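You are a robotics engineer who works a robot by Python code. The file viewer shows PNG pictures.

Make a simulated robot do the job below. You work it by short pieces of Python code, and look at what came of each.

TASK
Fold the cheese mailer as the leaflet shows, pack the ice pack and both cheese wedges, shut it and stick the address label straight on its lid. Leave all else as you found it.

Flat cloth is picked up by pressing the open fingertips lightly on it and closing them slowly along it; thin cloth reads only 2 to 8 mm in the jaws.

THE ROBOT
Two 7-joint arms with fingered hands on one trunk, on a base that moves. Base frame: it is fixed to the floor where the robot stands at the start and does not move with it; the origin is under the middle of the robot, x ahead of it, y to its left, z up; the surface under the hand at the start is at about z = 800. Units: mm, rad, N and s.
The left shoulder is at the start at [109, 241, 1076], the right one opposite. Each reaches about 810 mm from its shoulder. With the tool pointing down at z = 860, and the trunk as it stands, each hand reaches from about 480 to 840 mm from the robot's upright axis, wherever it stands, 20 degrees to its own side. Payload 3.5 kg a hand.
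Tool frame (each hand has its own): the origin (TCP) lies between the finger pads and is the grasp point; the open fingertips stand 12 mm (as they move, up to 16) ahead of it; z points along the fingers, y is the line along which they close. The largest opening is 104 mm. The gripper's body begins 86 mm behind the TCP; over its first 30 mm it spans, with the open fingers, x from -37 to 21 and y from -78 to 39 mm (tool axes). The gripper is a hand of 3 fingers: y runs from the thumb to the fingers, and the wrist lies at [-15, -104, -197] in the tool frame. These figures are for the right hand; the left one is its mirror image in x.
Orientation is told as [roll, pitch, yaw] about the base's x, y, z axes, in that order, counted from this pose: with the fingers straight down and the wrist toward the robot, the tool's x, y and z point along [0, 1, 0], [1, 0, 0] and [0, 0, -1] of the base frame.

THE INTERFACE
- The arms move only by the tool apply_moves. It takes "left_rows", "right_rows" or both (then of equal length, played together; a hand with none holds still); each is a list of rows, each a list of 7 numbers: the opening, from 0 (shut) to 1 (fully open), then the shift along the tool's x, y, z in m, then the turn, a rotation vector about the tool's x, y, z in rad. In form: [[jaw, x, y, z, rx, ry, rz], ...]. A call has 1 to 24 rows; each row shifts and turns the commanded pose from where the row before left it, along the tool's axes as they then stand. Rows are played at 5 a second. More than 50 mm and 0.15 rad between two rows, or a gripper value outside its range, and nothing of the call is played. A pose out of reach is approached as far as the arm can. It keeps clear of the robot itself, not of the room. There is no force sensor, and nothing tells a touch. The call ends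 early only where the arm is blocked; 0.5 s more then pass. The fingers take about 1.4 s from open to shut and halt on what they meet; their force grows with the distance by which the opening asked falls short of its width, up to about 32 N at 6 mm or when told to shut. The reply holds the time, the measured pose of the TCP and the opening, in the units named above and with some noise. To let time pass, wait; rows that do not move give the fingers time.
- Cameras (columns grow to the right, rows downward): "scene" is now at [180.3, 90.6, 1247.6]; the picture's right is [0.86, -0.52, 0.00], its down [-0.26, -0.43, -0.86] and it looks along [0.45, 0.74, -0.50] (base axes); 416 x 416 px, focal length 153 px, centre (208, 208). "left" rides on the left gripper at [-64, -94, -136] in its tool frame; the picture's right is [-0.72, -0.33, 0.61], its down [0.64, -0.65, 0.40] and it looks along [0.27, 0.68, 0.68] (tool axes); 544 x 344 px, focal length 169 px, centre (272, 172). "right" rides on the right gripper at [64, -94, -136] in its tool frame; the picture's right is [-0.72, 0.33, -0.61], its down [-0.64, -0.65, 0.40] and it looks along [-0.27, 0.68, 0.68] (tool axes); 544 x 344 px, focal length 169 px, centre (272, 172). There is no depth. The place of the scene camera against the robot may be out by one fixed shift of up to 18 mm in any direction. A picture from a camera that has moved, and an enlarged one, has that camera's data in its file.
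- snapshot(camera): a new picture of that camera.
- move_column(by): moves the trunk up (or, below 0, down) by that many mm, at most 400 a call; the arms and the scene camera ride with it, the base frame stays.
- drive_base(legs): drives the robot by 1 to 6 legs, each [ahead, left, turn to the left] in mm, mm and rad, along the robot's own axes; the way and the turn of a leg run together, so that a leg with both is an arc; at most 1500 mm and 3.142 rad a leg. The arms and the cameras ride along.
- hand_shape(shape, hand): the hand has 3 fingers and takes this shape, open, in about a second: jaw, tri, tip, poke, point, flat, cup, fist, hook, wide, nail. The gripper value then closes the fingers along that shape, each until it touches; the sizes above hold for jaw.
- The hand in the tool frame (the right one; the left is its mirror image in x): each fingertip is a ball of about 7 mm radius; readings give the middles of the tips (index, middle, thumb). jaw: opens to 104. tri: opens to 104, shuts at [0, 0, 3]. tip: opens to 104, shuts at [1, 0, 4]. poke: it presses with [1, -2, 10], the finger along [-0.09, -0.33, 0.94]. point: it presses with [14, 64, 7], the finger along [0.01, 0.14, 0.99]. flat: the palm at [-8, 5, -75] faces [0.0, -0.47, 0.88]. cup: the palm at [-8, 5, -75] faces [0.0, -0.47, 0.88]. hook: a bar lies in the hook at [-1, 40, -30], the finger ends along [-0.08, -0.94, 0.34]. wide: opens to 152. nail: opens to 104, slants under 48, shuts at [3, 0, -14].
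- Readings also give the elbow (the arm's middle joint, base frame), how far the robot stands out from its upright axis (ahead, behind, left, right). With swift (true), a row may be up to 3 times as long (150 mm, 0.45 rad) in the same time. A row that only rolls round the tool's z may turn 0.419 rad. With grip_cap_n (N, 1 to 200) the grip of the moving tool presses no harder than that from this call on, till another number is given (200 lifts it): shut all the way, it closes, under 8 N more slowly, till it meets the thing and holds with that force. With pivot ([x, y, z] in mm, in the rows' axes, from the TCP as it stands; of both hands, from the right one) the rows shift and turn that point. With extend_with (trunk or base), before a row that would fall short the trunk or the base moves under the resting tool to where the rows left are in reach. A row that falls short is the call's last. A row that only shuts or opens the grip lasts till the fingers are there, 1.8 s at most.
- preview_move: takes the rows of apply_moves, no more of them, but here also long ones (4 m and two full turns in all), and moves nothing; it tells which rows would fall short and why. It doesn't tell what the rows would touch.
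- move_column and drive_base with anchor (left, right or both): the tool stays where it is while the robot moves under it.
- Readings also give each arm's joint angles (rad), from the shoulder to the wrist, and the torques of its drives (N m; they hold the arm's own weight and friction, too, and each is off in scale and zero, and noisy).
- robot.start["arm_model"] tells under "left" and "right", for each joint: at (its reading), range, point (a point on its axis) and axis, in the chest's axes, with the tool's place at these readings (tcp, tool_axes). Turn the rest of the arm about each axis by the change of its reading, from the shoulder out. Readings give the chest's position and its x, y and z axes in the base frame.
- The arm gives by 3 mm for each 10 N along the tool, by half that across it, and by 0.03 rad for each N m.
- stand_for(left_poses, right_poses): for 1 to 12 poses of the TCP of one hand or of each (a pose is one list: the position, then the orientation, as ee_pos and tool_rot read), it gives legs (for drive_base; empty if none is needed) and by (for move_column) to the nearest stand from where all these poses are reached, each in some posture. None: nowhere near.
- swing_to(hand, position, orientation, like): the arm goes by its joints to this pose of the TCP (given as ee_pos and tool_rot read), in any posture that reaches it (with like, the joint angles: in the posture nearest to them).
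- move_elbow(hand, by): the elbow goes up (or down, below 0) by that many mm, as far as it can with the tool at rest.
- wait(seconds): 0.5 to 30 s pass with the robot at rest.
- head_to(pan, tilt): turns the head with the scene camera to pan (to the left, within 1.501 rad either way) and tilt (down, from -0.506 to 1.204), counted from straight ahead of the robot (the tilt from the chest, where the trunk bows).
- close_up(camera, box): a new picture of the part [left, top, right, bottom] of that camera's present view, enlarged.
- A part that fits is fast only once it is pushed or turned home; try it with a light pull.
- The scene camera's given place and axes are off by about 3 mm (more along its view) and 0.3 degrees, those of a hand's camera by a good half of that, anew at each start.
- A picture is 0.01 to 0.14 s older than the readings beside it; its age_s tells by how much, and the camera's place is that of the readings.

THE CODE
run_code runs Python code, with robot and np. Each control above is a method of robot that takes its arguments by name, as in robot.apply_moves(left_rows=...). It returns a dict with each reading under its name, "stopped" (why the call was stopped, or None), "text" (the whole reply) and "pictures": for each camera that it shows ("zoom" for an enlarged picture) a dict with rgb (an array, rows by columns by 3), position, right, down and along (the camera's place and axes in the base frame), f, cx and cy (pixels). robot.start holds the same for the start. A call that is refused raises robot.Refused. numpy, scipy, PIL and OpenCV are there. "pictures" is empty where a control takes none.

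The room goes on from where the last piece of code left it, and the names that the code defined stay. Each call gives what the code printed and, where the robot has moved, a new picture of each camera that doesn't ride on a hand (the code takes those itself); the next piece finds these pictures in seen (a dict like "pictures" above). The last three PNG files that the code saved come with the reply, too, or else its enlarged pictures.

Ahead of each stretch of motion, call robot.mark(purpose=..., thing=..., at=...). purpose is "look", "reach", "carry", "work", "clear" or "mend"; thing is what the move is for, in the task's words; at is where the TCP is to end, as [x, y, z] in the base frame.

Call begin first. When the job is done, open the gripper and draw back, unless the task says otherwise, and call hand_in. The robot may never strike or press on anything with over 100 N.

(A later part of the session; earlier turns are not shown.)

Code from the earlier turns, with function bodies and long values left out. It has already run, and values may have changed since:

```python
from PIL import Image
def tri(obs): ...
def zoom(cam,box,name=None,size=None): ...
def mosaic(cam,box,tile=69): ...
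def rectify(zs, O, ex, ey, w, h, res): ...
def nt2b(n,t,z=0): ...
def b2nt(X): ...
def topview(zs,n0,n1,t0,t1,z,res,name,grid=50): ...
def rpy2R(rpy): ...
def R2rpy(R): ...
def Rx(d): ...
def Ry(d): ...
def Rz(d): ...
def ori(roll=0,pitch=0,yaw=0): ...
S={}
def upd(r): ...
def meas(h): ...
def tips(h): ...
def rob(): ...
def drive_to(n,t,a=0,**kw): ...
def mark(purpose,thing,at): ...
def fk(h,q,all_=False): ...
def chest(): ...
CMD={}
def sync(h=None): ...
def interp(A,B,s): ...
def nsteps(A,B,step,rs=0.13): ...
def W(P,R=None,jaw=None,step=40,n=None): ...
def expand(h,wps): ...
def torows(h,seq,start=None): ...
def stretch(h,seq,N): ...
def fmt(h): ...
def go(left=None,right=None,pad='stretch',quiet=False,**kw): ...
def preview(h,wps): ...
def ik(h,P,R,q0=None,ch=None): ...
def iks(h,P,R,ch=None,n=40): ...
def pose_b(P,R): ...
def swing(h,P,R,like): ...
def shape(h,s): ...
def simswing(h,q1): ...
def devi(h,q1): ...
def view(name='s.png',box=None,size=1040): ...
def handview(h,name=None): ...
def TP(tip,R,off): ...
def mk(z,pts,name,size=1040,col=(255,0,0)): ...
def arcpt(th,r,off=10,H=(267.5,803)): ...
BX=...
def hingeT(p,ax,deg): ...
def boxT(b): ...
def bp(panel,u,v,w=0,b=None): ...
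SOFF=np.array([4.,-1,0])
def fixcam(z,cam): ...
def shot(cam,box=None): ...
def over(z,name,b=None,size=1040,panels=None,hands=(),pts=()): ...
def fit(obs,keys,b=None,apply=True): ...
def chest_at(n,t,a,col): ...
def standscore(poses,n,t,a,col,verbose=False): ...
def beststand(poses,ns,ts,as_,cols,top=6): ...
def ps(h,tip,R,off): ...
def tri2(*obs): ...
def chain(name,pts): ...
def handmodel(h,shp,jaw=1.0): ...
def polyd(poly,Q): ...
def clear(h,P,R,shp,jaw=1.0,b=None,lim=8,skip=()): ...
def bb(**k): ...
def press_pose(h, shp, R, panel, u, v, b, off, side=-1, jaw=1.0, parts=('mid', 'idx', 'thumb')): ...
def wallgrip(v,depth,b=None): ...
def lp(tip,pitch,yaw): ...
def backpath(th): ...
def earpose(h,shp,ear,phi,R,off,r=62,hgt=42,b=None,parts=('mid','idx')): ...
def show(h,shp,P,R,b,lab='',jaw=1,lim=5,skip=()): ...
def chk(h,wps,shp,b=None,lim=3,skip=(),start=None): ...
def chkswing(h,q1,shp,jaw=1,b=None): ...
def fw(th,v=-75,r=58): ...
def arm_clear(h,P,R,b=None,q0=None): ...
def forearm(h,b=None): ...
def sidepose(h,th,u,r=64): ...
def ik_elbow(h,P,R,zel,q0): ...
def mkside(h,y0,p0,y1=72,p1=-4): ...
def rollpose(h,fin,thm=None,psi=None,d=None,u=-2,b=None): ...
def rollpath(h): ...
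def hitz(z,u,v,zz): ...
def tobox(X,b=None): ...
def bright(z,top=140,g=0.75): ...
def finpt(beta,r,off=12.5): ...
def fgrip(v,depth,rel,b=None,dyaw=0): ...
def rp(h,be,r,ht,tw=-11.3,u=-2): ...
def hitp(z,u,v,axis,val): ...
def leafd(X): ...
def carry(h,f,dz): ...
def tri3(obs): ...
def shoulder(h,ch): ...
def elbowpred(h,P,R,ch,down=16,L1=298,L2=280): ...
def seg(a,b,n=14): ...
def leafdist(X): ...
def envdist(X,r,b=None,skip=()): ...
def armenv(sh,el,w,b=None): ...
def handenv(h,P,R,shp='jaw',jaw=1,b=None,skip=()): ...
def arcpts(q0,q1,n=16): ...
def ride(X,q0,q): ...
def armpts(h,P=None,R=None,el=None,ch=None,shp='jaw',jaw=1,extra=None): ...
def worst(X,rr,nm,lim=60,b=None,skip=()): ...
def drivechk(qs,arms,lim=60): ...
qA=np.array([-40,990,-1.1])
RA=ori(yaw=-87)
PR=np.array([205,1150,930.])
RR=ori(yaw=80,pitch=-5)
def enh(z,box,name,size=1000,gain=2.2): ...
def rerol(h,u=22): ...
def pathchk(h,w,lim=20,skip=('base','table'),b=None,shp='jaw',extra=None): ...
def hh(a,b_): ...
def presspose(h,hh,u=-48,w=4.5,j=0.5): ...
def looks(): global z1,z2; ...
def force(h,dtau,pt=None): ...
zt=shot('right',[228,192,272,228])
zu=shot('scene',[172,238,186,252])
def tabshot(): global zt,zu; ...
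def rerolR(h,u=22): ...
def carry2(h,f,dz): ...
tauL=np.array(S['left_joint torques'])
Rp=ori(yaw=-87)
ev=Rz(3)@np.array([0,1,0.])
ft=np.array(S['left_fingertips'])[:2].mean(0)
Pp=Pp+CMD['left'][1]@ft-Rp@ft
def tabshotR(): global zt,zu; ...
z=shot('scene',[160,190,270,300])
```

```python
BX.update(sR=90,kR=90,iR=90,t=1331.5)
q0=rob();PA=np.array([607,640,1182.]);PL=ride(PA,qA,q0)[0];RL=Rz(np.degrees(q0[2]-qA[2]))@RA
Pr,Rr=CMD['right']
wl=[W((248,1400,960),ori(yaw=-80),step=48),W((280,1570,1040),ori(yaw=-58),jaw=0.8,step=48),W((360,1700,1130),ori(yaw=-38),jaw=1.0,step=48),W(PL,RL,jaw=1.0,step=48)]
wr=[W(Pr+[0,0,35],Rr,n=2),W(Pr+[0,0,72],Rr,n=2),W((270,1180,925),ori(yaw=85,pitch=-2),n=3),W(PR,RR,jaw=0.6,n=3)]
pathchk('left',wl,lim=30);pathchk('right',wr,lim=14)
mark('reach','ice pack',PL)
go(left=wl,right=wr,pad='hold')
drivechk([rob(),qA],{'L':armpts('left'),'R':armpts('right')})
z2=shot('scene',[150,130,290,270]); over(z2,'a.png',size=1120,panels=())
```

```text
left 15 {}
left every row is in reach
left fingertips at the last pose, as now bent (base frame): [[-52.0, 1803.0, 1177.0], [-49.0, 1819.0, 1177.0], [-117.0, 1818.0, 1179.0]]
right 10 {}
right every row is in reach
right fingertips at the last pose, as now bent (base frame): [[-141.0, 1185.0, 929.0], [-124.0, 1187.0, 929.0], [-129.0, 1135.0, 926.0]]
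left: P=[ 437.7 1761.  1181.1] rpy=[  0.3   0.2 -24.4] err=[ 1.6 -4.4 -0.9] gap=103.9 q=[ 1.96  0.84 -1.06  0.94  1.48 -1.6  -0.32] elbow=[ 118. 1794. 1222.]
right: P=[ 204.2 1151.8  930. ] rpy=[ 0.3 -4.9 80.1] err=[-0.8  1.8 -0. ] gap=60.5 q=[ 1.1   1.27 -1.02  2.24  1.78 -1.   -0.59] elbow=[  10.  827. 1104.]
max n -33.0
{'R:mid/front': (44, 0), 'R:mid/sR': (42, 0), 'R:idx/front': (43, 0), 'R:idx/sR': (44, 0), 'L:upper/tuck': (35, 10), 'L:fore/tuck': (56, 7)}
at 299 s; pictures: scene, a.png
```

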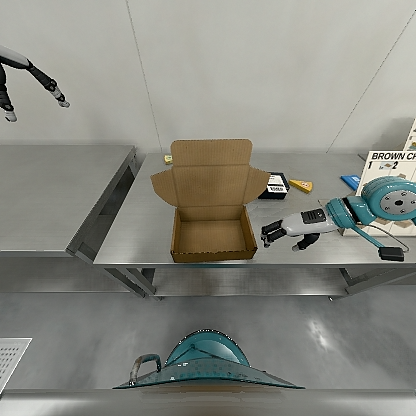

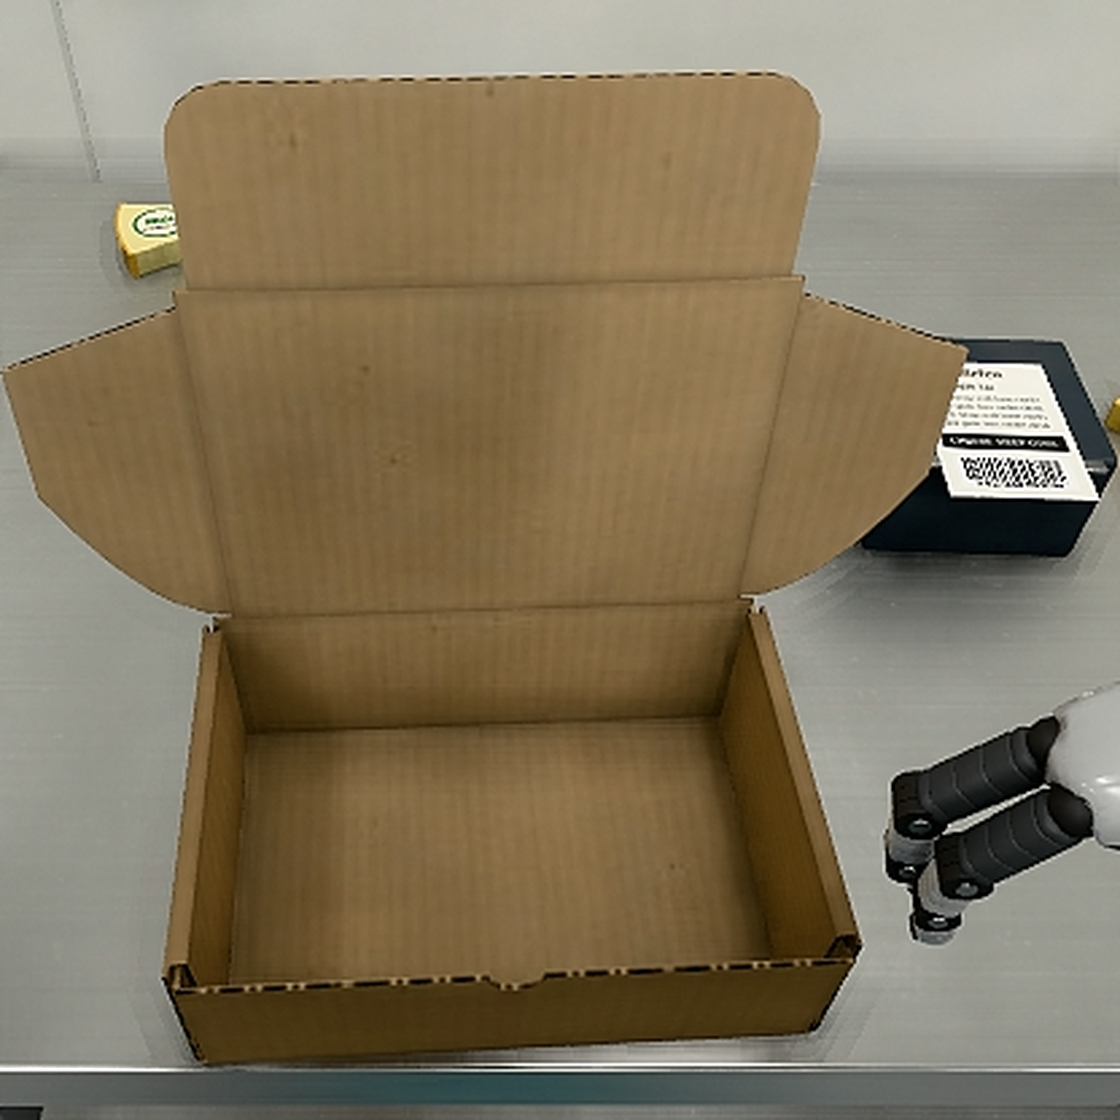

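```python
def drive_path(qs,**kw):
    q=rob();legs=[]
    for q1 in qs:
        d=Rz(-np.degrees(q[2]))@np.array([q1[0]-q[0],q1[1]-q[1],0]);da=q1[2]-q[2]
        if abs(da)>1e-4:
            M=np.array([[np.sin(da),-(1-np.cos(da))],[1-np.cos(da),np.sin(da)]])/da;d[:2]=np.linalg.solve(M,d[:2])
        legs.append([float(d[0]),float(d[1]),float(da)]);q=np.array(q1,float)
    r=upd(robot.drive_base(legs=legs,**kw));sync();print('drive',r['stopped'],rob());return r
qA=np.array([-45,990,-1.1]);qm=np.array([-175,1090,-0.8])
drivechk([rob(),qm,qA],{'L':armpts('left'),'R':armpts('right')},lim=80)
mark('reach','ice pack',PA)
drive_path([qm,qA]);print(fmt('left'),fmt('right'),S['stands out'])
zl=shot('left');over(zl,'a.png',size=1088,panels=(),pts=[(540,550,811),(540,637,811),(670,557,811),(670,642,811)])
view('b.png')
```

```text
max n -146.0
max n -45.0
{'R:mid/front': (44, 0), 'R:mid/sR': (42, 0), 'R:idx/front': (43, 0), 'R:idx/sR': (44, 0), 'L:upper/tuck': (75, 13), 'L:fore/tuck': (78, 13)}
drive None [-49.517 991.25   -1.083]
left: P=[ 603.5  649.4 1179.9] rpy=[  0.4   0.3 -86.3] err=[0. 0. 0.] gap=103.9 q=[ 1.96  0.84 -1.06  0.94  1.48 -1.59 -0.32] elbow=[ 486.  948. 1221.] right: P=[-43.8 565.9 930.9] rpy=[ 0.1 -5.  18.3] err=[0. 0. 0.] gap=60.5 q=[ 1.1   1.27 -1.02  2.24  1.78 -1.   -0.59] elbow=[-426.  587. 1105.] [687.0, 240.0, 531.0, 592.0]
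at 303 s; pictures: scene, a.png, b.png
```

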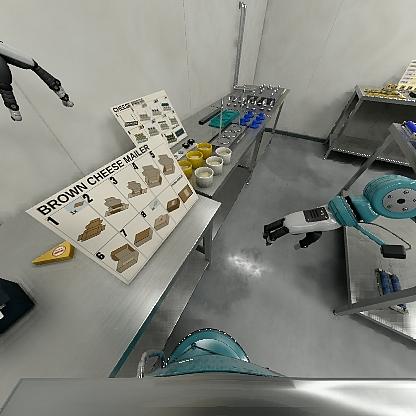

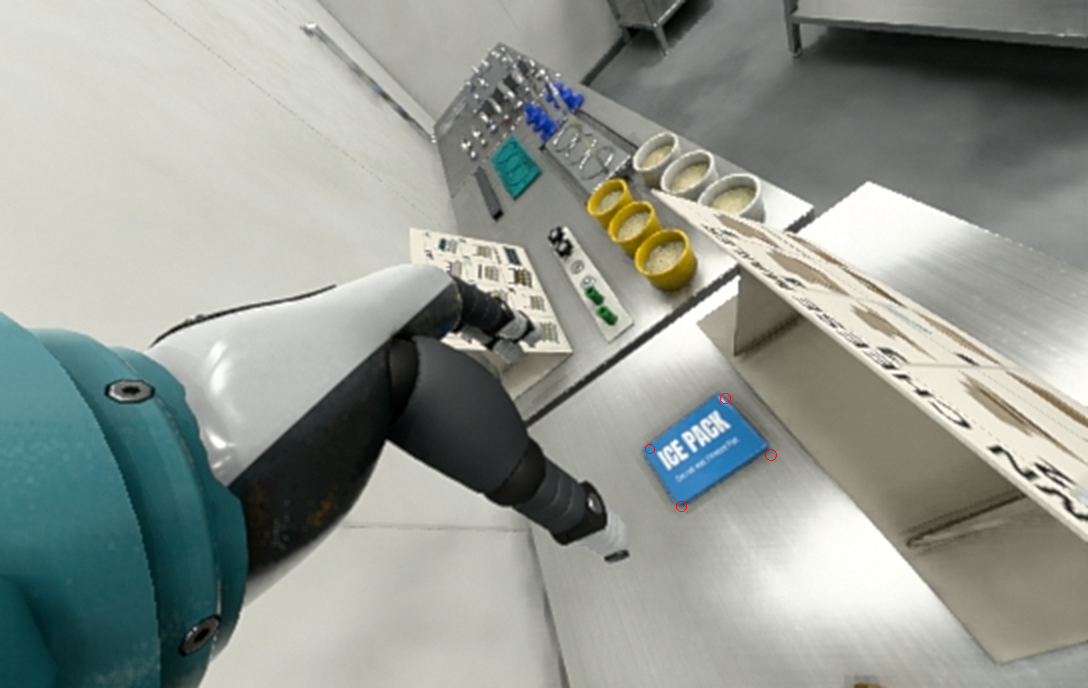

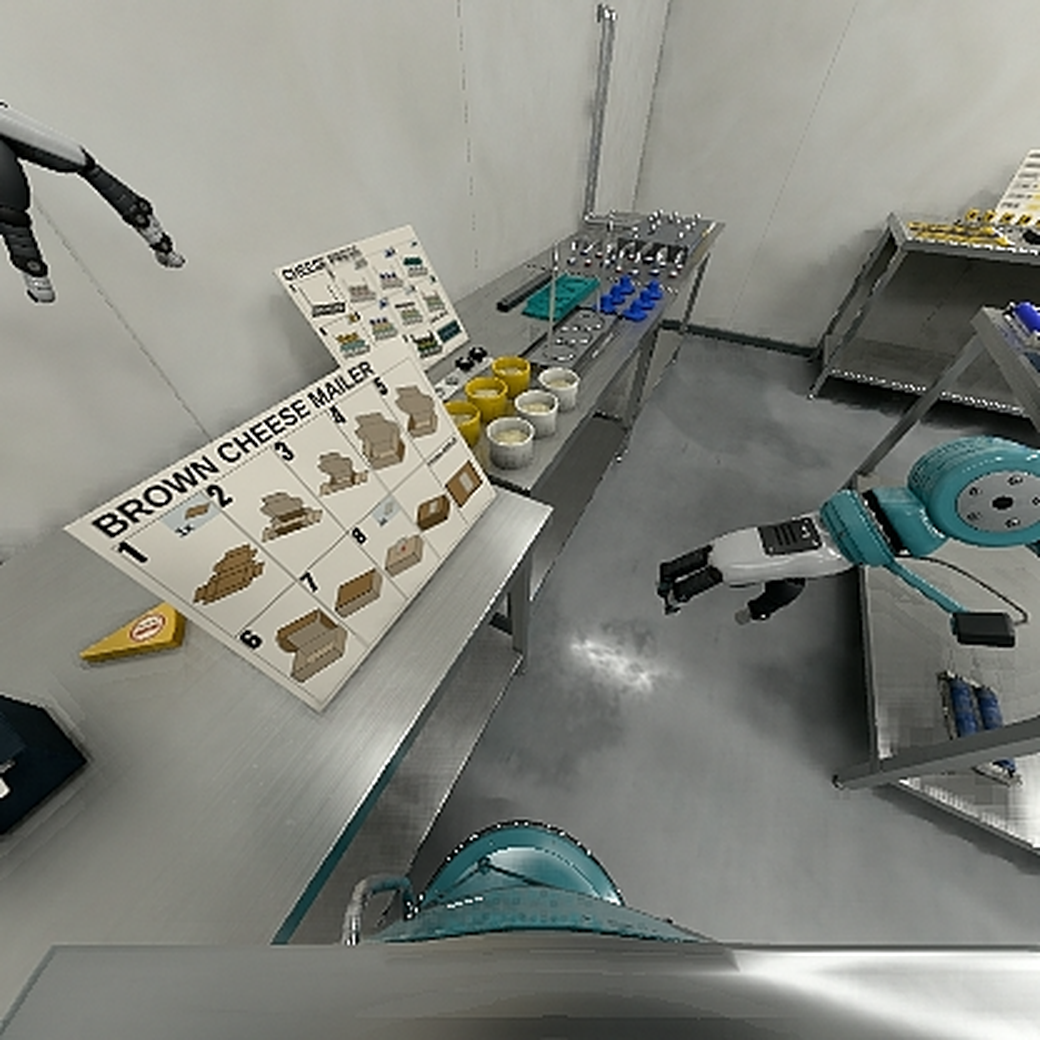

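```python
sv=shot('scene');sv['k']=2.5
print('other table',[hitz(sv,u,v,zz).round() for u,v,zz in((838,785,0),(860,480,0),(980,310,850),(1040,380,850))])
print('leaf',[hitz(sv,u,v,zz).round() for u,v,zz in((66,527,1062),(405,337,1062),(320,712,803),(497,497,803))],'table corner',hitz(sv,551,507,800).round())
zi=shot('left',[305,185,405,265]);over(zi,'a.png',size=1088,panels=())
zy=shot('scene',[26,226,80,280]);over(zy,'b.png',size=972,panels=())
zf=shot('scene',[90,170,200,280]);over(zf,'c.png',size=1100,panels=())
```

```text
other table [array([-678.,  279.,    0.]), array([ -791., -1207.,     0.]), array([-604., -919.,  850.]), array([-631., -462.,  850.])]
leaf [array([ 461.,  830., 1062.]), array([ 447.,  418., 1062.]), array([312., 832., 803.]), array([308., 418., 803.])] table corner [212. 392. 800.]
at 303 s; pictures: a.png, b.png, c.png
```

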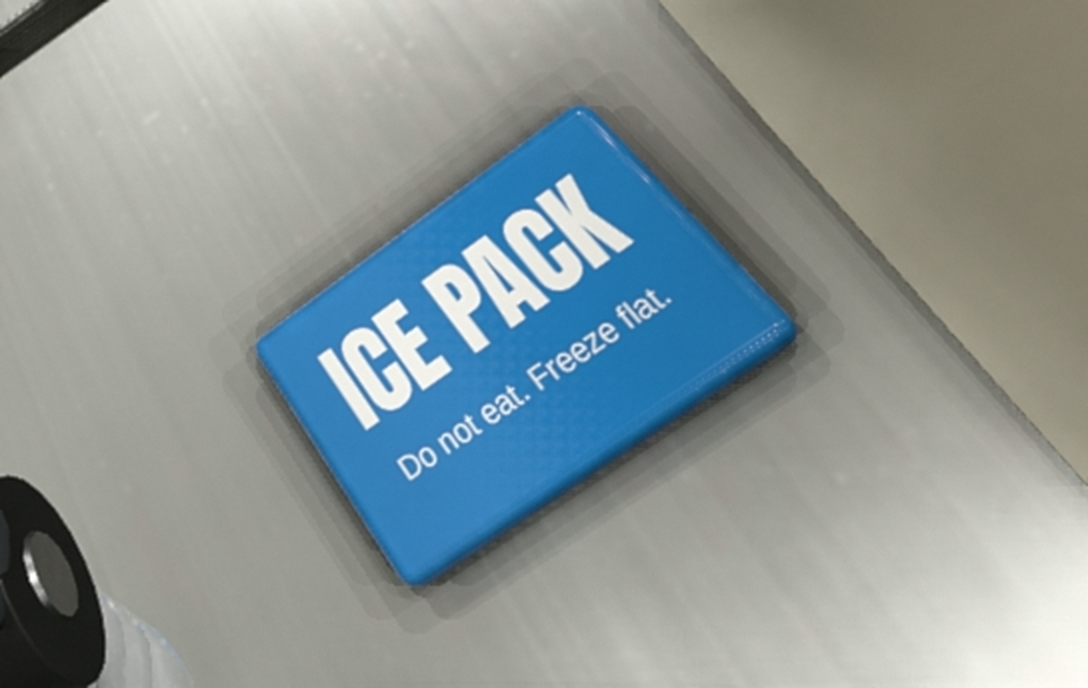

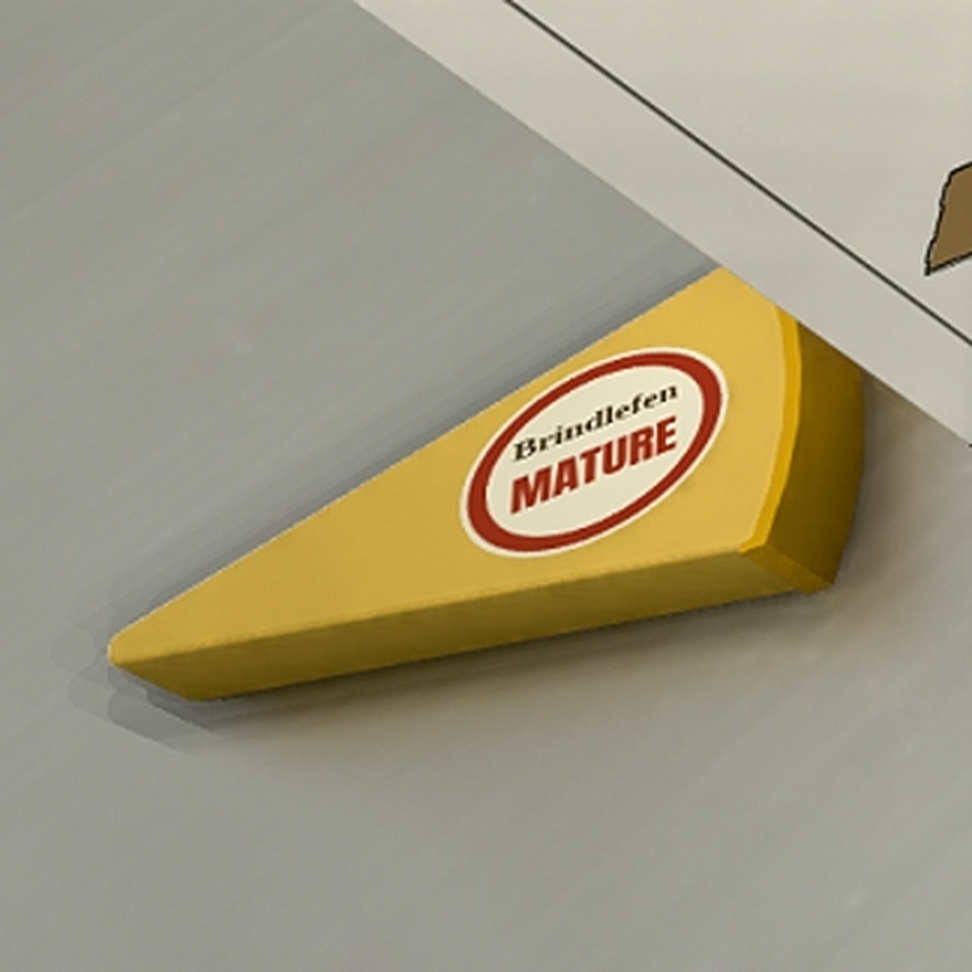

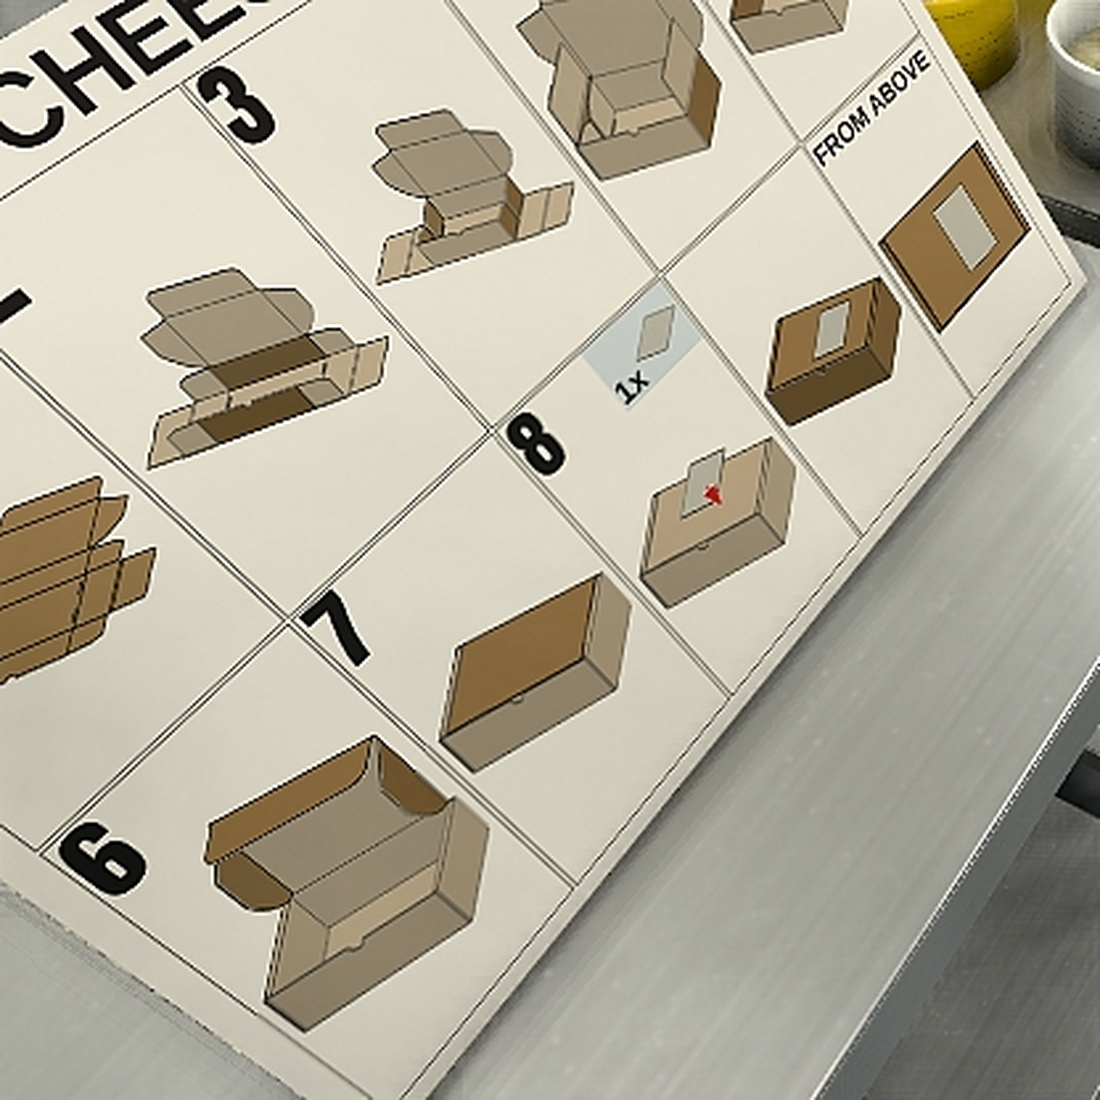

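```python
C=np.array([hitz(zi,u,v,808) for u,v in((254,346),(582,101),(800,332),(414,590))]);print(C.round(1),C.mean(0).round(1))
print([round(np.linalg.norm(C[i]-C[(i+1)%4]),1) for i in range(4)],[round(np.degrees(np.arctan2(*(C[i]-C[j])[1::-1])),1) for i,j in((0,1),(3,2),(3,0),(2,1))])
print('wedge',[hitz(zy,u,v,zz).round() for u,v,zz in((190,700,800),(832,588,800),(110,655,825),(752,548,825),(722,268,825))])
print(tri3([(zy,112,657),(zs_y,90,528)]) if 'zs_y' in globals() else '')
ICE=C.mean(0);ICE[2]=0
ch=chest_at(*rob(),0);print(ch,chest())
for z_ in(1100,1040,980,920,860,811):
    for tt in(ICE[1],):
        P=np.array([ICE[0],tt,z_]);R=ori(yaw=-87);sh,el,w,d=elbowpred('left',P,R,ch);print(z_,round(d),el.round(),worst(*armpts('left',P,R,ch=ch),lim=75,skip=('table',)))
```

```text
[[682.3 551.7 808. ]
 [543.2 538.6 808. ]
 [535.5 628.4 808. ]
 [673.2 641.4 808. ]] [608.6 590.  808. ]
[np.float64(139.7), np.float64(90.1), np.float64(138.3), np.float64(90.2)] [np.float64(5.4), np.float64(5.4), np.float64(95.8), np.float64(94.9)]
wedge [array([625., 930., 800.]), array([543., 862., 800.]), array([617., 927., 825.]), array([537., 863., 825.]), array([599., 832., 825.])]

(array([  -7.617,  912.277, 1080.4  ]), array([[ 0.454,  0.883,  0.117],
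       [-0.856,  0.469, -0.22 ],
       [-0.249,  0.   ,  0.969]])) (array([ -20.61 ,  938.794, 1163.8  ]), array([[ 0.466,  0.882,  0.078],
       [-0.87 ,  0.472, -0.145],
       [-0.165,  0.   ,  0.986]]))
1100 557 [ 475.  899. 1171.] {'upper/leaf': 58, 'fore/leaf': 65}
1040 536 [ 494.  922. 1131.] {'upper/leaf': 44, 'fore/leaf': 50}
980 521 [ 502.  936. 1094.] {'upper/leaf': 41, 'fore/leaf': 36, 'cam/leaf': 72}
920 513 [ 505.  944. 1060.] {'upper/leaf': 45, 'fore/leaf': 28, 'cam/leaf': 51}
860 512 [ 502.  948. 1029.] {'upper/leaf': 50, 'fore/leaf': 31, 'cam/leaf': 66}
811 516 [ 497.  947. 1005.] {'upper/leaf': 50, 'fore/leaf': 41, 'cam/leaf': 56}
at 303 s; pictures: none, as the robot has not moved
```

```python
Ri=ori(yaw=-84.6)
for off in((0,0),(20,20),(30,40),(30,0)):
    print(off,[ (round(elbowpred('left',np.array([ICE[0]+off[0],ICE[1]+off[1],z_]),Ri,ch)[3]),min(worst(*armpts('left',np.array([ICE[0]+off[0],ICE[1]+off[1],z_]),Ri,ch=ch),lim=175,skip=('table',)).values())) for z_ in(1040,980,920,860)])
mark('reach','ice pack',[ICE[0],ICE[1],811])
r=upd(robot.move_column(by=-80));sync();print(r['stopped'],fmt('left'),fmt('right'),chest())
go(left=[W((630,630,1020),Ri,step=30)])
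print(worst(*armpts('left'),lim=80))
```

```text
(0, 0) [(533, 46), (518, 37), (509, 28), (508, 31)]
(20, 20) [(537, 55), (522, 49), (514, 41), (512, 43)]
(30, 40) [(534, 66), (519, 60), (511, 53), (509, 54)]
(30, 0) [(556, 36), (541, 30), (533, 25), (532, 29)]
None left: P=[ 602.4  649.3 1101.8] rpy=[  0.3   0.3 -86.3] err=[0. 0. 0.] gap=103.9 q=[ 1.79  0.8  -0.51  1.13  1.18 -1.84 -0.28] elbow=[ 501.  910. 1098.] right: P=[-43.8 567.2 851.2] rpy=[-0.2 -5.1 18.2] err=[0. 0. 0.] gap=60.5 q=[ 0.81  1.27 -0.62  2.36  1.71 -1.07 -0.53] elbow=[-423.  584. 1005.] (array([  -7.144,  913.278, 1084.5  ]), array([[ 0.457,  0.882,  0.116],
       [-0.855,  0.472, -0.216],
       [-0.245,  0.   ,  0.969]]))
left: P=[ 632.6  631.1 1016.7] rpy=[  0.   -0.3 -84.8] err=[ 2.6  1.1 -3.3] gap=103.9 q=[ 1.58  0.83 -0.48  1.13  1.16 -1.65 -0.34] elbow=[ 504.  920. 1050.]
{'upper/leaf': 23, 'fore/leaf': 24}
at 306 s; pictures: scene
```

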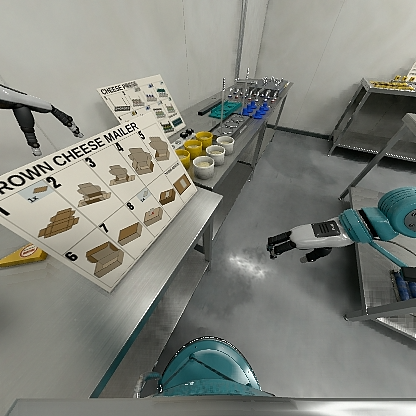

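```python
go(left=[W((625,625,950),Ri,step=30)]);print(worst(*armpts('left'),lim=70))
go(left=[W((614,603,885),Ri,step=30)]);print(worst(*armpts('left'),lim=70))
zi2=shot('left');over(zi2,'a.png',size=1088,panels=(),pts=list(C),hands=('left',))
```

```text
left: P=[626.4 623.5 949.7] rpy=[  0.   -0.2 -84.8] err=[ 1.4 -1.5 -0.3] gap=103.9 q=[ 1.37  0.85 -0.45  1.23  1.18 -1.52 -0.32] elbow=[ 498.  937. 1012.]
{'upper/leaf': 41, 'fore/leaf': 29}
left: P=[616.3 601.9 882.8] rpy=[  0.   -0.2 -84.8] err=[ 2.3 -1.1 -2.2] gap=103.9 q=[ 1.24  0.81 -0.46  1.24  1.14 -1.38 -0.31] elbow=[491. 933. 977.]
{'upper/disp': 60, 'upper/leaf': 40, 'fore/disp': 63, 'fore/leaf': 37, 'cam/leaf': 64}
at 308 s; pictures: scene, a.png
```

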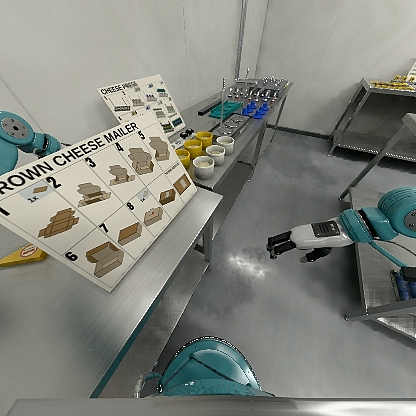

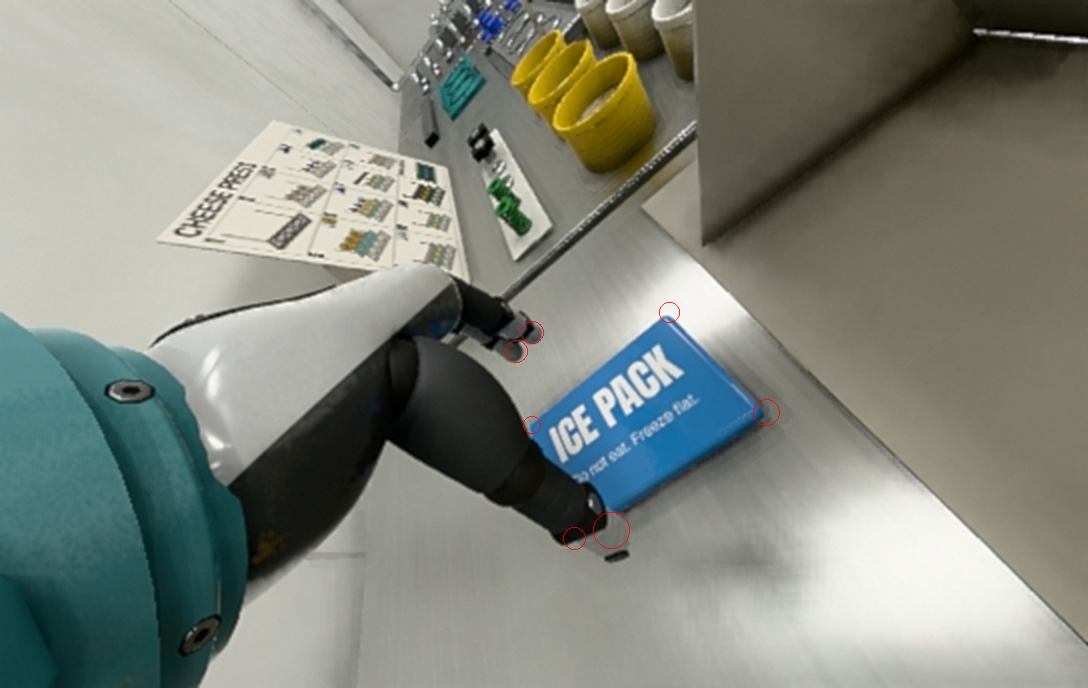

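```python
zi2=shot('left',[255,145,395,265]);over(zi2,'a.png',size=1088,panels=())
```

```text
at 308 s; pictures: a.png
```

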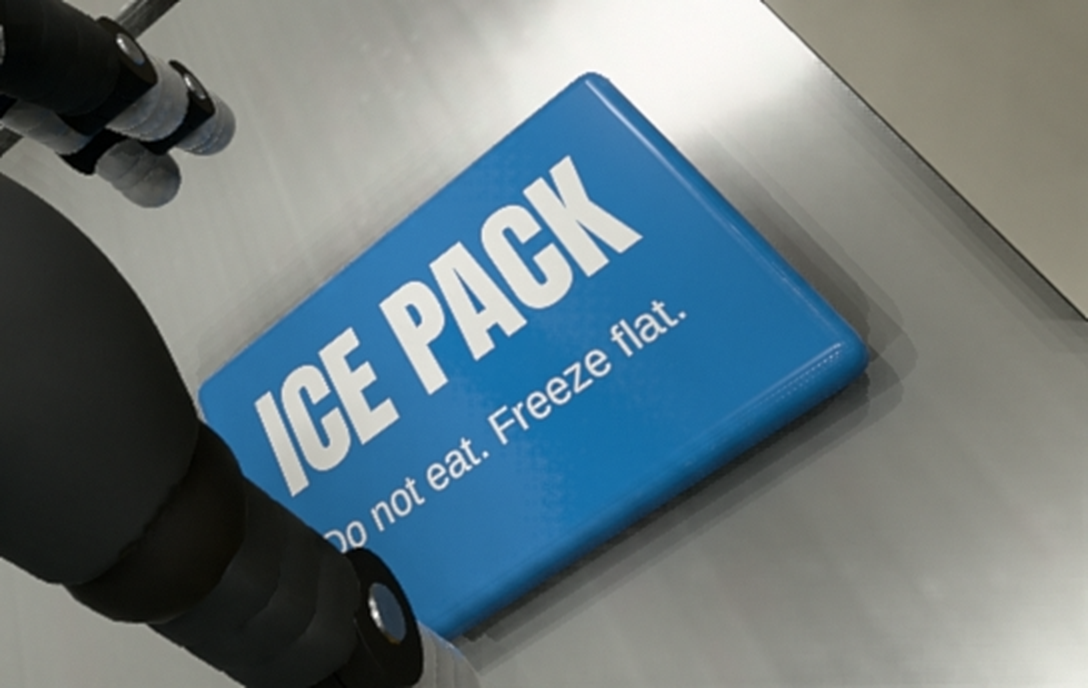

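```python
for a,b_ in(((634,241),(642,236)),((571,174),(570,155)),((318,357),(255,403)),((363,431),(293,496))): print(tri3([(zi,*a),(zi2,*b_)]))
for zz in(803,810,815):
    print(zz,'near',[hitz(zi2,u,v,zz).round(1) for u,v in((470,629),(850,382))],'far',[hitz(zi2,u,v,zz).round(1) for u,v in((215,370),(570,82))],'end',[hitz(zi2,u,v,zz).round(1) for u,v in((620,89),(855,329))])
```

```text
(array([557.5, 585.9, 812.5]), [0.8, 0.8])
(array([560.4, 559.1, 813.8]), [0.7, 0.7])
(array([661.9, 569.9, 817.4]), [0.8, 0.8])
(array([661.2, 596.1, 814.5]), [0.4, 0.4])
803 near [array([635.6, 638. , 803. ]), array([542.9, 629.6, 803. ])] far [array([680.6, 545.3, 803. ]), array([551.7, 533.8, 803. ])] end [array([543. , 544.4, 803. ]), array([536.1, 621.5, 803. ])]
810 near [array([632.6, 639.7, 810. ]), array([542.9, 631.6, 810. ])] far [array([676.2, 550. , 810. ]), array([551.4, 538.9, 810. ])] end [array([543.1, 549.2, 810. ]), array([536.4, 623.7, 810. ])]
815 near [array([630.5, 640.9, 815. ]), array([542.9, 633. , 815. ])] far [array([673. , 553.4, 815. ]), array([551.2, 542.6, 815. ])] end [array([543.1, 552.6, 815. ]), array([536.6, 625.3, 815. ])]
at 308 s; pictures: none, as the robot has not moved
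```

```python
G=np.array([608.5,590.3,813.3])
def settle(h,target,R,tol=0.8):
    e=meas(h)[0]-CMD[h][0];return W(np.array(target)-e,R)
e=meas('left')[0]-CMD['left'][0]
go(left=[W(G+[0,0,22]-e*[1,1,0],Ri,step=25)])
e=meas('left')[0]-CMD['left'][0]
go(left=[W(G-e,Ri,step=12)]);print(tips('left').round(1),worst(*armpts('left'),lim=60,skip=('table',)))
zi2=shot('left',[225,135,365,305]);over(zi2,'a.png',size=1088,panels=())
```

```text
left: P=[607.  592.  835.2] rpy=[  0.   -0.2 -84.8] err=[ 0.9  0.6 -0.1] gap=103.9 q=[ 1.15  0.77 -0.47  1.22  1.1  -1.28 -0.32] elbow=[482. 934. 961.]
left: P=[610.5 589.4 811.3] rpy=[ -0.1  -0.2 -84.8] err=[ 2.9 -0.3 -2.1] gap=103.9 q=[ 1.13  0.75 -0.48  1.18  1.1  -1.23 -0.36] elbow=[479. 933. 952.]
[[609.7 529.9 808.9]
 [626.8 532.2 806.9]
 [605.  649.5 809.8]] {'upper/disp': 43, 'upper/label': 60, 'upper/leaf': 40, 'fore/disp': 46, 'fore/leaf': 33, 'cam/leaf': 54}
at 311 s; pictures: scene, a.png
```

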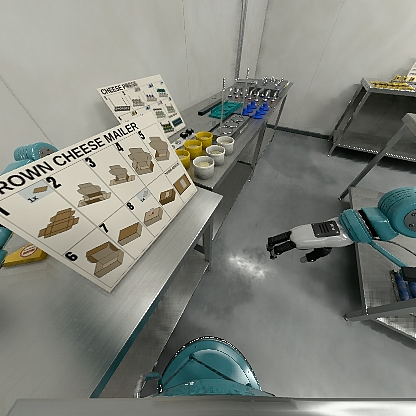

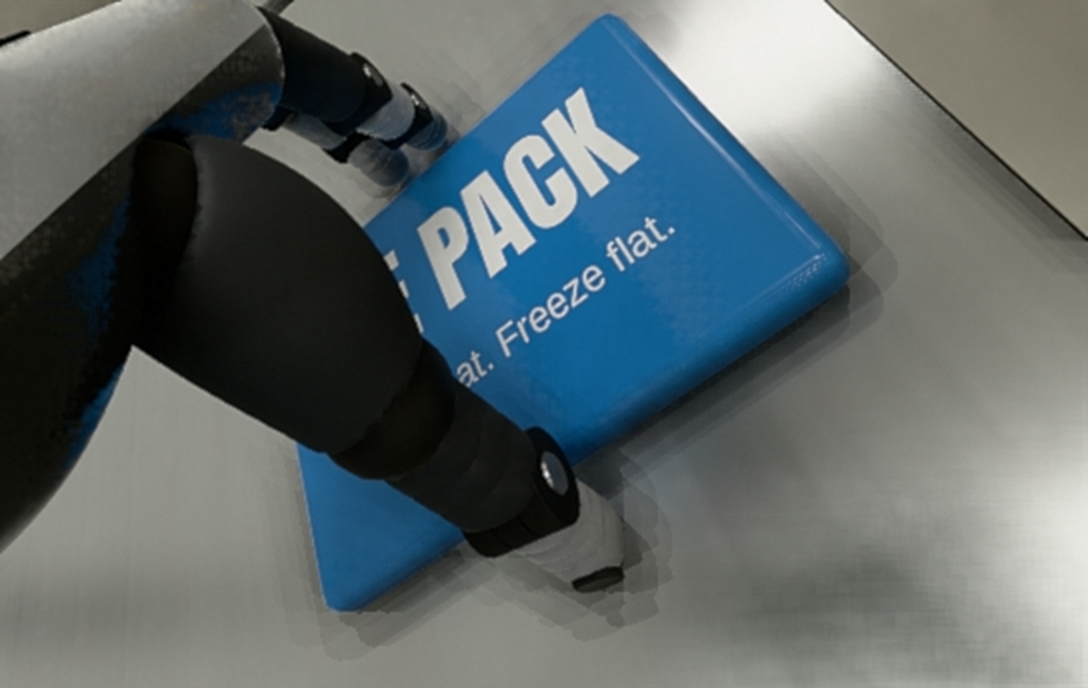

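```python
go(left=[W(None,None,jaw=0.0,n=1)],grip_cap_n=22);print(tips('left').round(1))
Pl,Rl=CMD['left']
mark('carry','ice pack',[630,645,1110])
go(left=[W(Pl+[1,1,10],Rl,n=2),W(Pl+[4,6,35],Rl,n=2)]);print(S['left_fingertips'])
zi3=shot('left',[225,135,365,305]);over(zi3,'a.png',size=1088,panels=())
```

```text
left: P=[610.6 589.3 811.5] rpy=[  0.   -0.3 -84.8] err=[ 3.  -0.4 -1.9] gap=84.2 q=[ 1.12  0.75 -0.48  1.18  1.1  -1.23 -0.36] elbow=[479. 933. 952.]
[[608.7 540.5 807.8]
 [626.6 540.6 807.6]
 [606.3 639.8 808.5]]
left: P=[611.8 595.4 847.9] rpy=[  0.   -0.2 -84.8] err=[ 0.2 -0.3 -0.5] gap=84.1 q=[ 1.18  0.78 -0.46  1.22  1.11 -1.31 -0.33] elbow=[485. 933. 966.]
[[-6.3, 48.4, 3.9], [11.5, 49.9, 4.1], [0.3, -50.7, 2.7]]
at 313 s; pictures: scene, a.png
```

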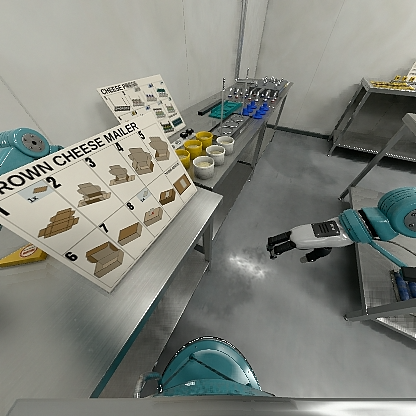

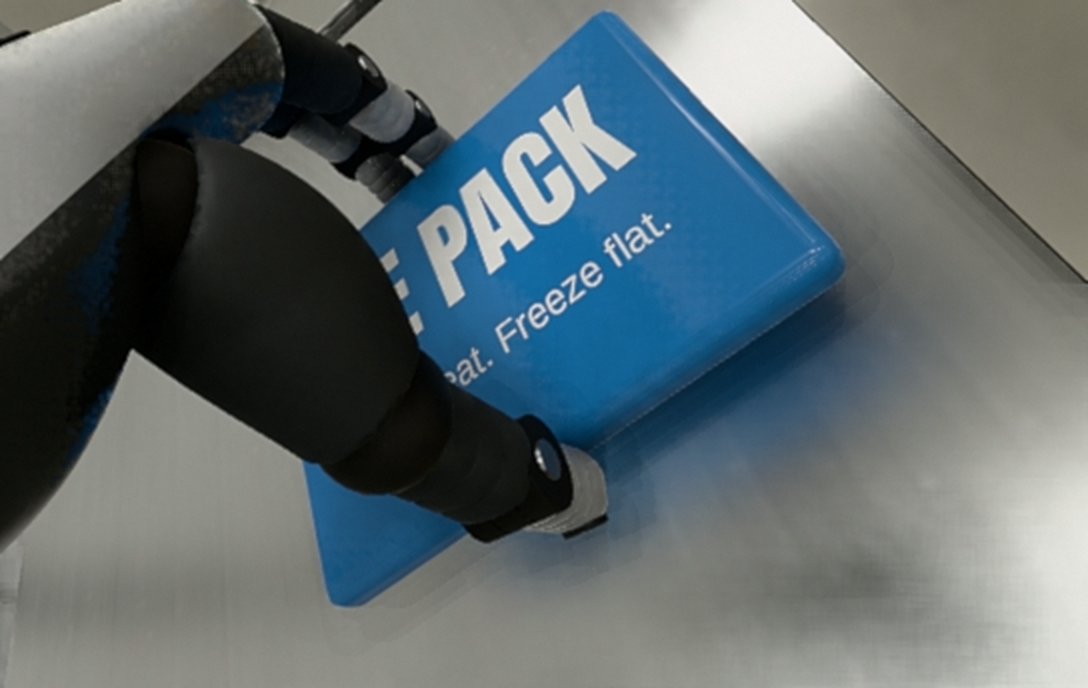

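```python
PACK=[(x,y,z) for x in(-69,0,69) for y in(-45,45) for z in(7,)]
go(left=[W((628,630,925),Rl,step=30),W((632,665,1010),Rl,step=30)]);print(worst(*armpts('left',extra=PACK),lim=70))
go(left=[W((615,680,1105),Rl,step=30)]);print(worst(*armpts('left',extra=PACK),lim=70))
r=upd(robot.move_column(by=80));sync();print(r['stopped'],fmt('left'),fmt('right'))
qM=np.array([-160,1250,-0.45]);qm=np.array([-185,1060,-0.85])
drivechk([rob(),qm,qM],{'L':armpts('left',extra=PACK),'R':armpts('right')},lim=80)
zi3=shot('left');over(zi3,'a.png',size=1088,panels=())
```

```text
left: P=[ 630.8  663.9 1008.4] rpy=[ -0.1  -0.2 -84.8] err=[-1.2 -1.1 -1.6] gap=84.4 q=[ 1.46  0.92 -0.4   1.26  1.21 -1.68 -0.31] elbow=[ 508.  950. 1033.]
{'upper/leaf': 52, 'fore/leaf': 46}
left: P=[ 616.5  680.  1103.9] rpy=[ -0.1  -0.2 -84.8] err=[ 1.5  0.  -1.1] gap=84.4 q=[ 1.77  0.87 -0.48  1.17  1.21 -1.87 -0.28] elbow=[ 510.  933. 1095.]
{'upper/leaf': 40, 'fore/leaf': 49}
None left: P=[ 617.2  678.4 1182.8] rpy=[  0.3   0.  -84.7] err=[0. 0. 0.] gap=84.4 q=[ 1.7   0.72 -0.35  1.    0.98 -1.88 -0.4 ] elbow=[ 481.  921. 1181.] right: P=[-43.3 565.9 929.3] rpy=[ 0.3 -5.  18.3] err=[0. 0. 0.] gap=60.5 q=[ 0.7   1.11 -0.52  2.24  1.67 -1.22 -0.55] elbow=[-411.  597. 1044.]
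max n -51.0
max n -159.0
{'L:upper/tuck': (38, 5), 'L:fore/tuck': (41, 5)}
at 318 s; pictures: scene, a.png
```

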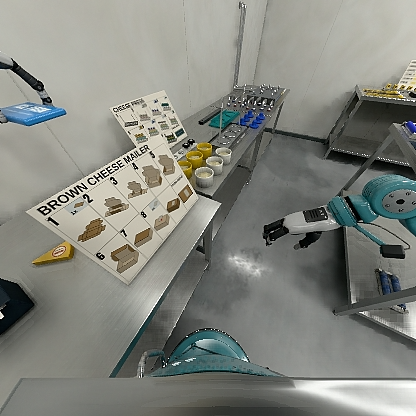

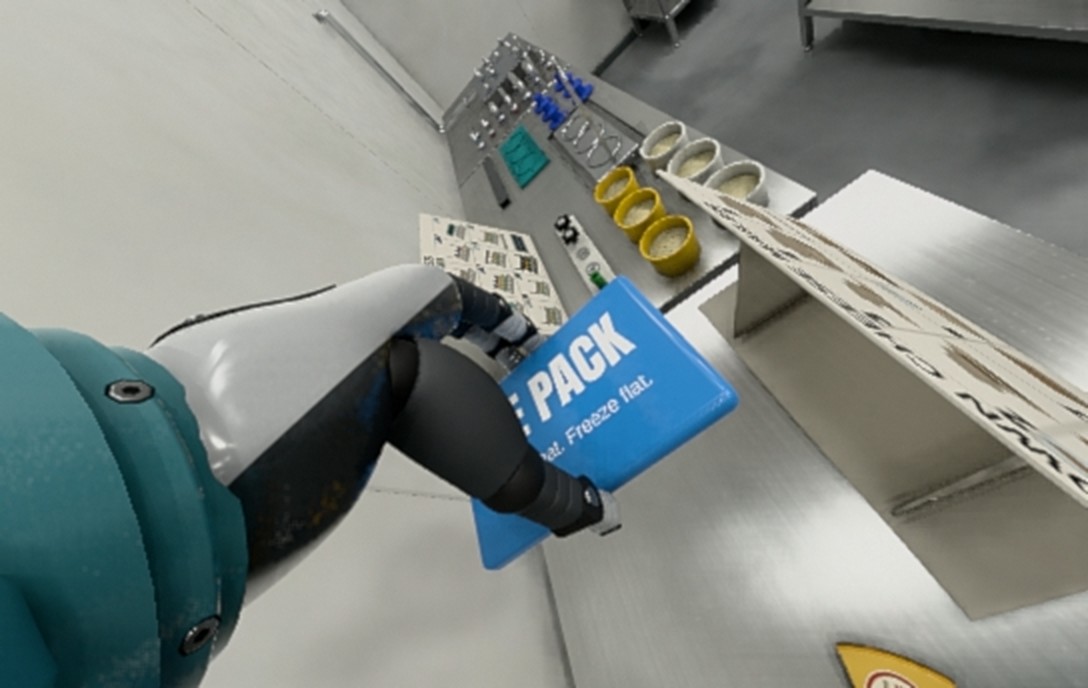

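```python
qM=np.array([-185,1260,-0.45]);qm=np.array([-215,1050,-0.85])
drivechk([rob(),qm,qM],{'L':armpts('left',extra=PACK),'R':armpts('right')},lim=90)
mark('carry','ice pack',[300,1370,815])
drive_path([qm,qM]);print(fmt('left'),fmt('right'))
SOFF0=SOFF.copy();print(SOFF0)
z2=shot('scene',[70,130,250,310]);over(z2,'a.png',size=1080)
zl=shot('left');over(zl,'b.png',size=1088,panels=('tuck','lid','dL','dR'))
```

```text
max n -51.0
max n -184.0
{'L:upper/leaf': (82, 0), 'L:fore/leaf': (85, 0), 'L:upper/tuck': (58, 6), 'L:fore/tuck': (61, 6), 'L:load/tuck': (71, 15)}
drive None [-185.34  1256.15    -0.452]
left: P=[ 537.5 1392.8 1184.2] rpy=[  0.2  -0.1 -48.7] err=[0. 0. 0.] gap=82.8 q=[ 1.7   0.73 -0.34  1.01  0.98 -1.88 -0.4 ] elbow=[ 289. 1509. 1180.] right: P=[ 69.3 914.4 930.5] rpy=[ 0.2 -5.  54.1] err=[0. 0. 0.] gap=60.5 q=[ 0.7   1.11 -0.52  2.24  1.67 -1.22 -0.55] elbow=[-250.  731. 1046.]
[ 4. -1.  0.]
at 321 s; pictures: scene, a.png, b.png
```

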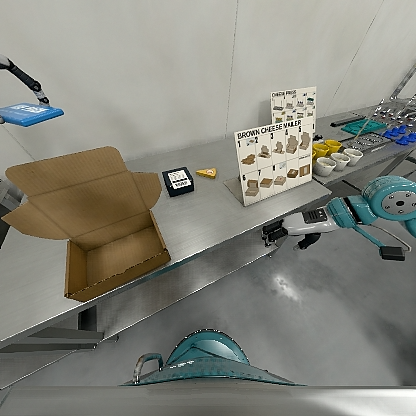

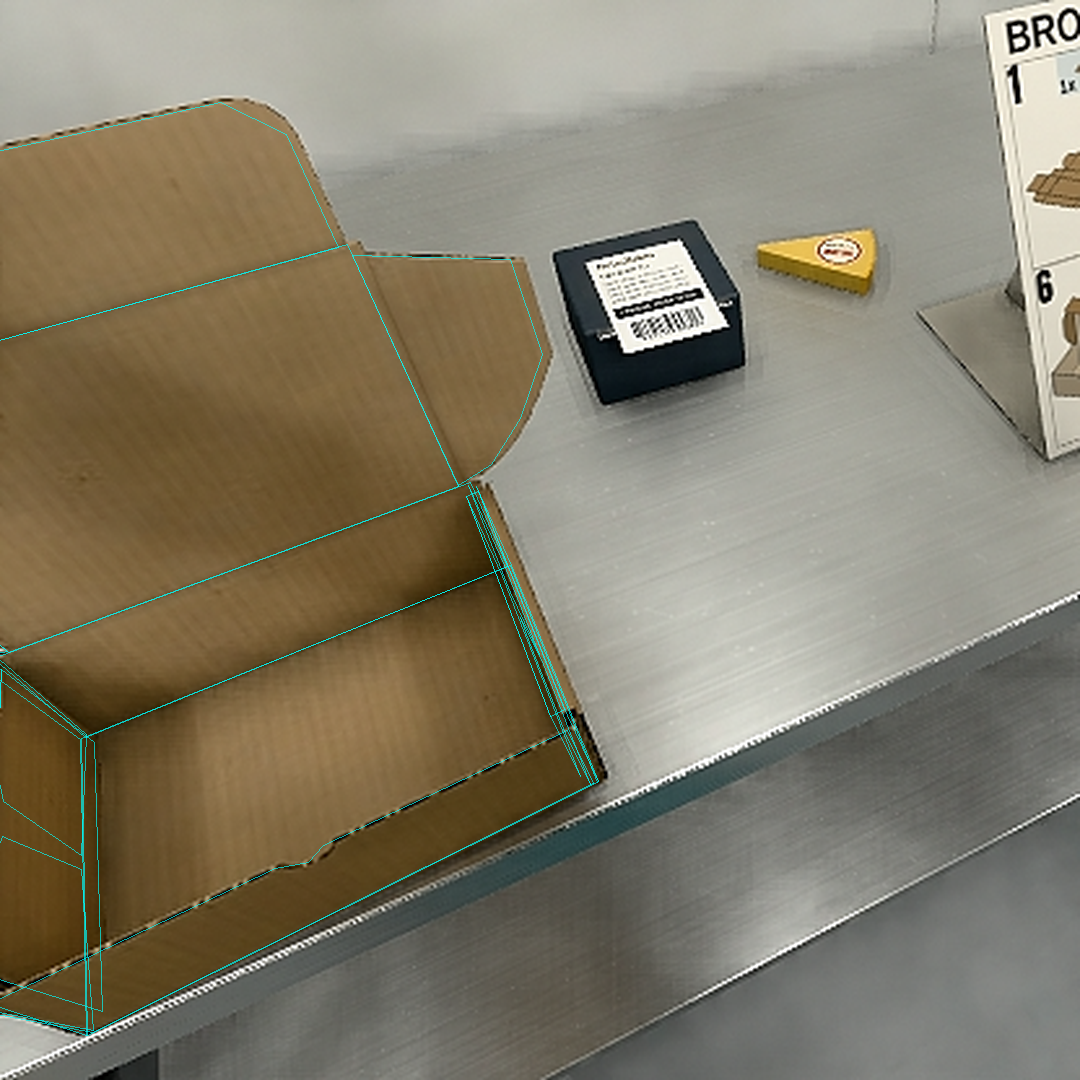

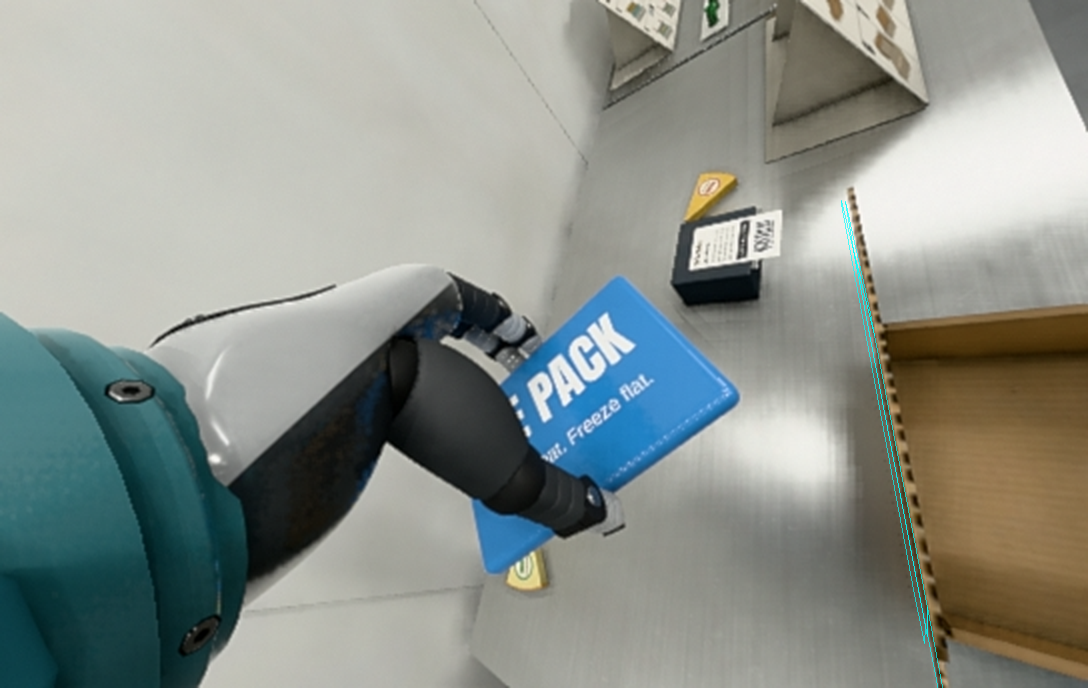

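```python
z=shot('scene',[50,195,190,335]);over(z,'a.png',size=1120,panels=())
zd1=shot('scene',[158,158,222,222]);over(zd1,'b.png',size=1024,panels=())
zd2=shot('left',[325,80,405,160]);over(zd2,'c.png',size=1088,panels=())
```

```text
at 321 s; pictures: a.png, b.png, c.png
```

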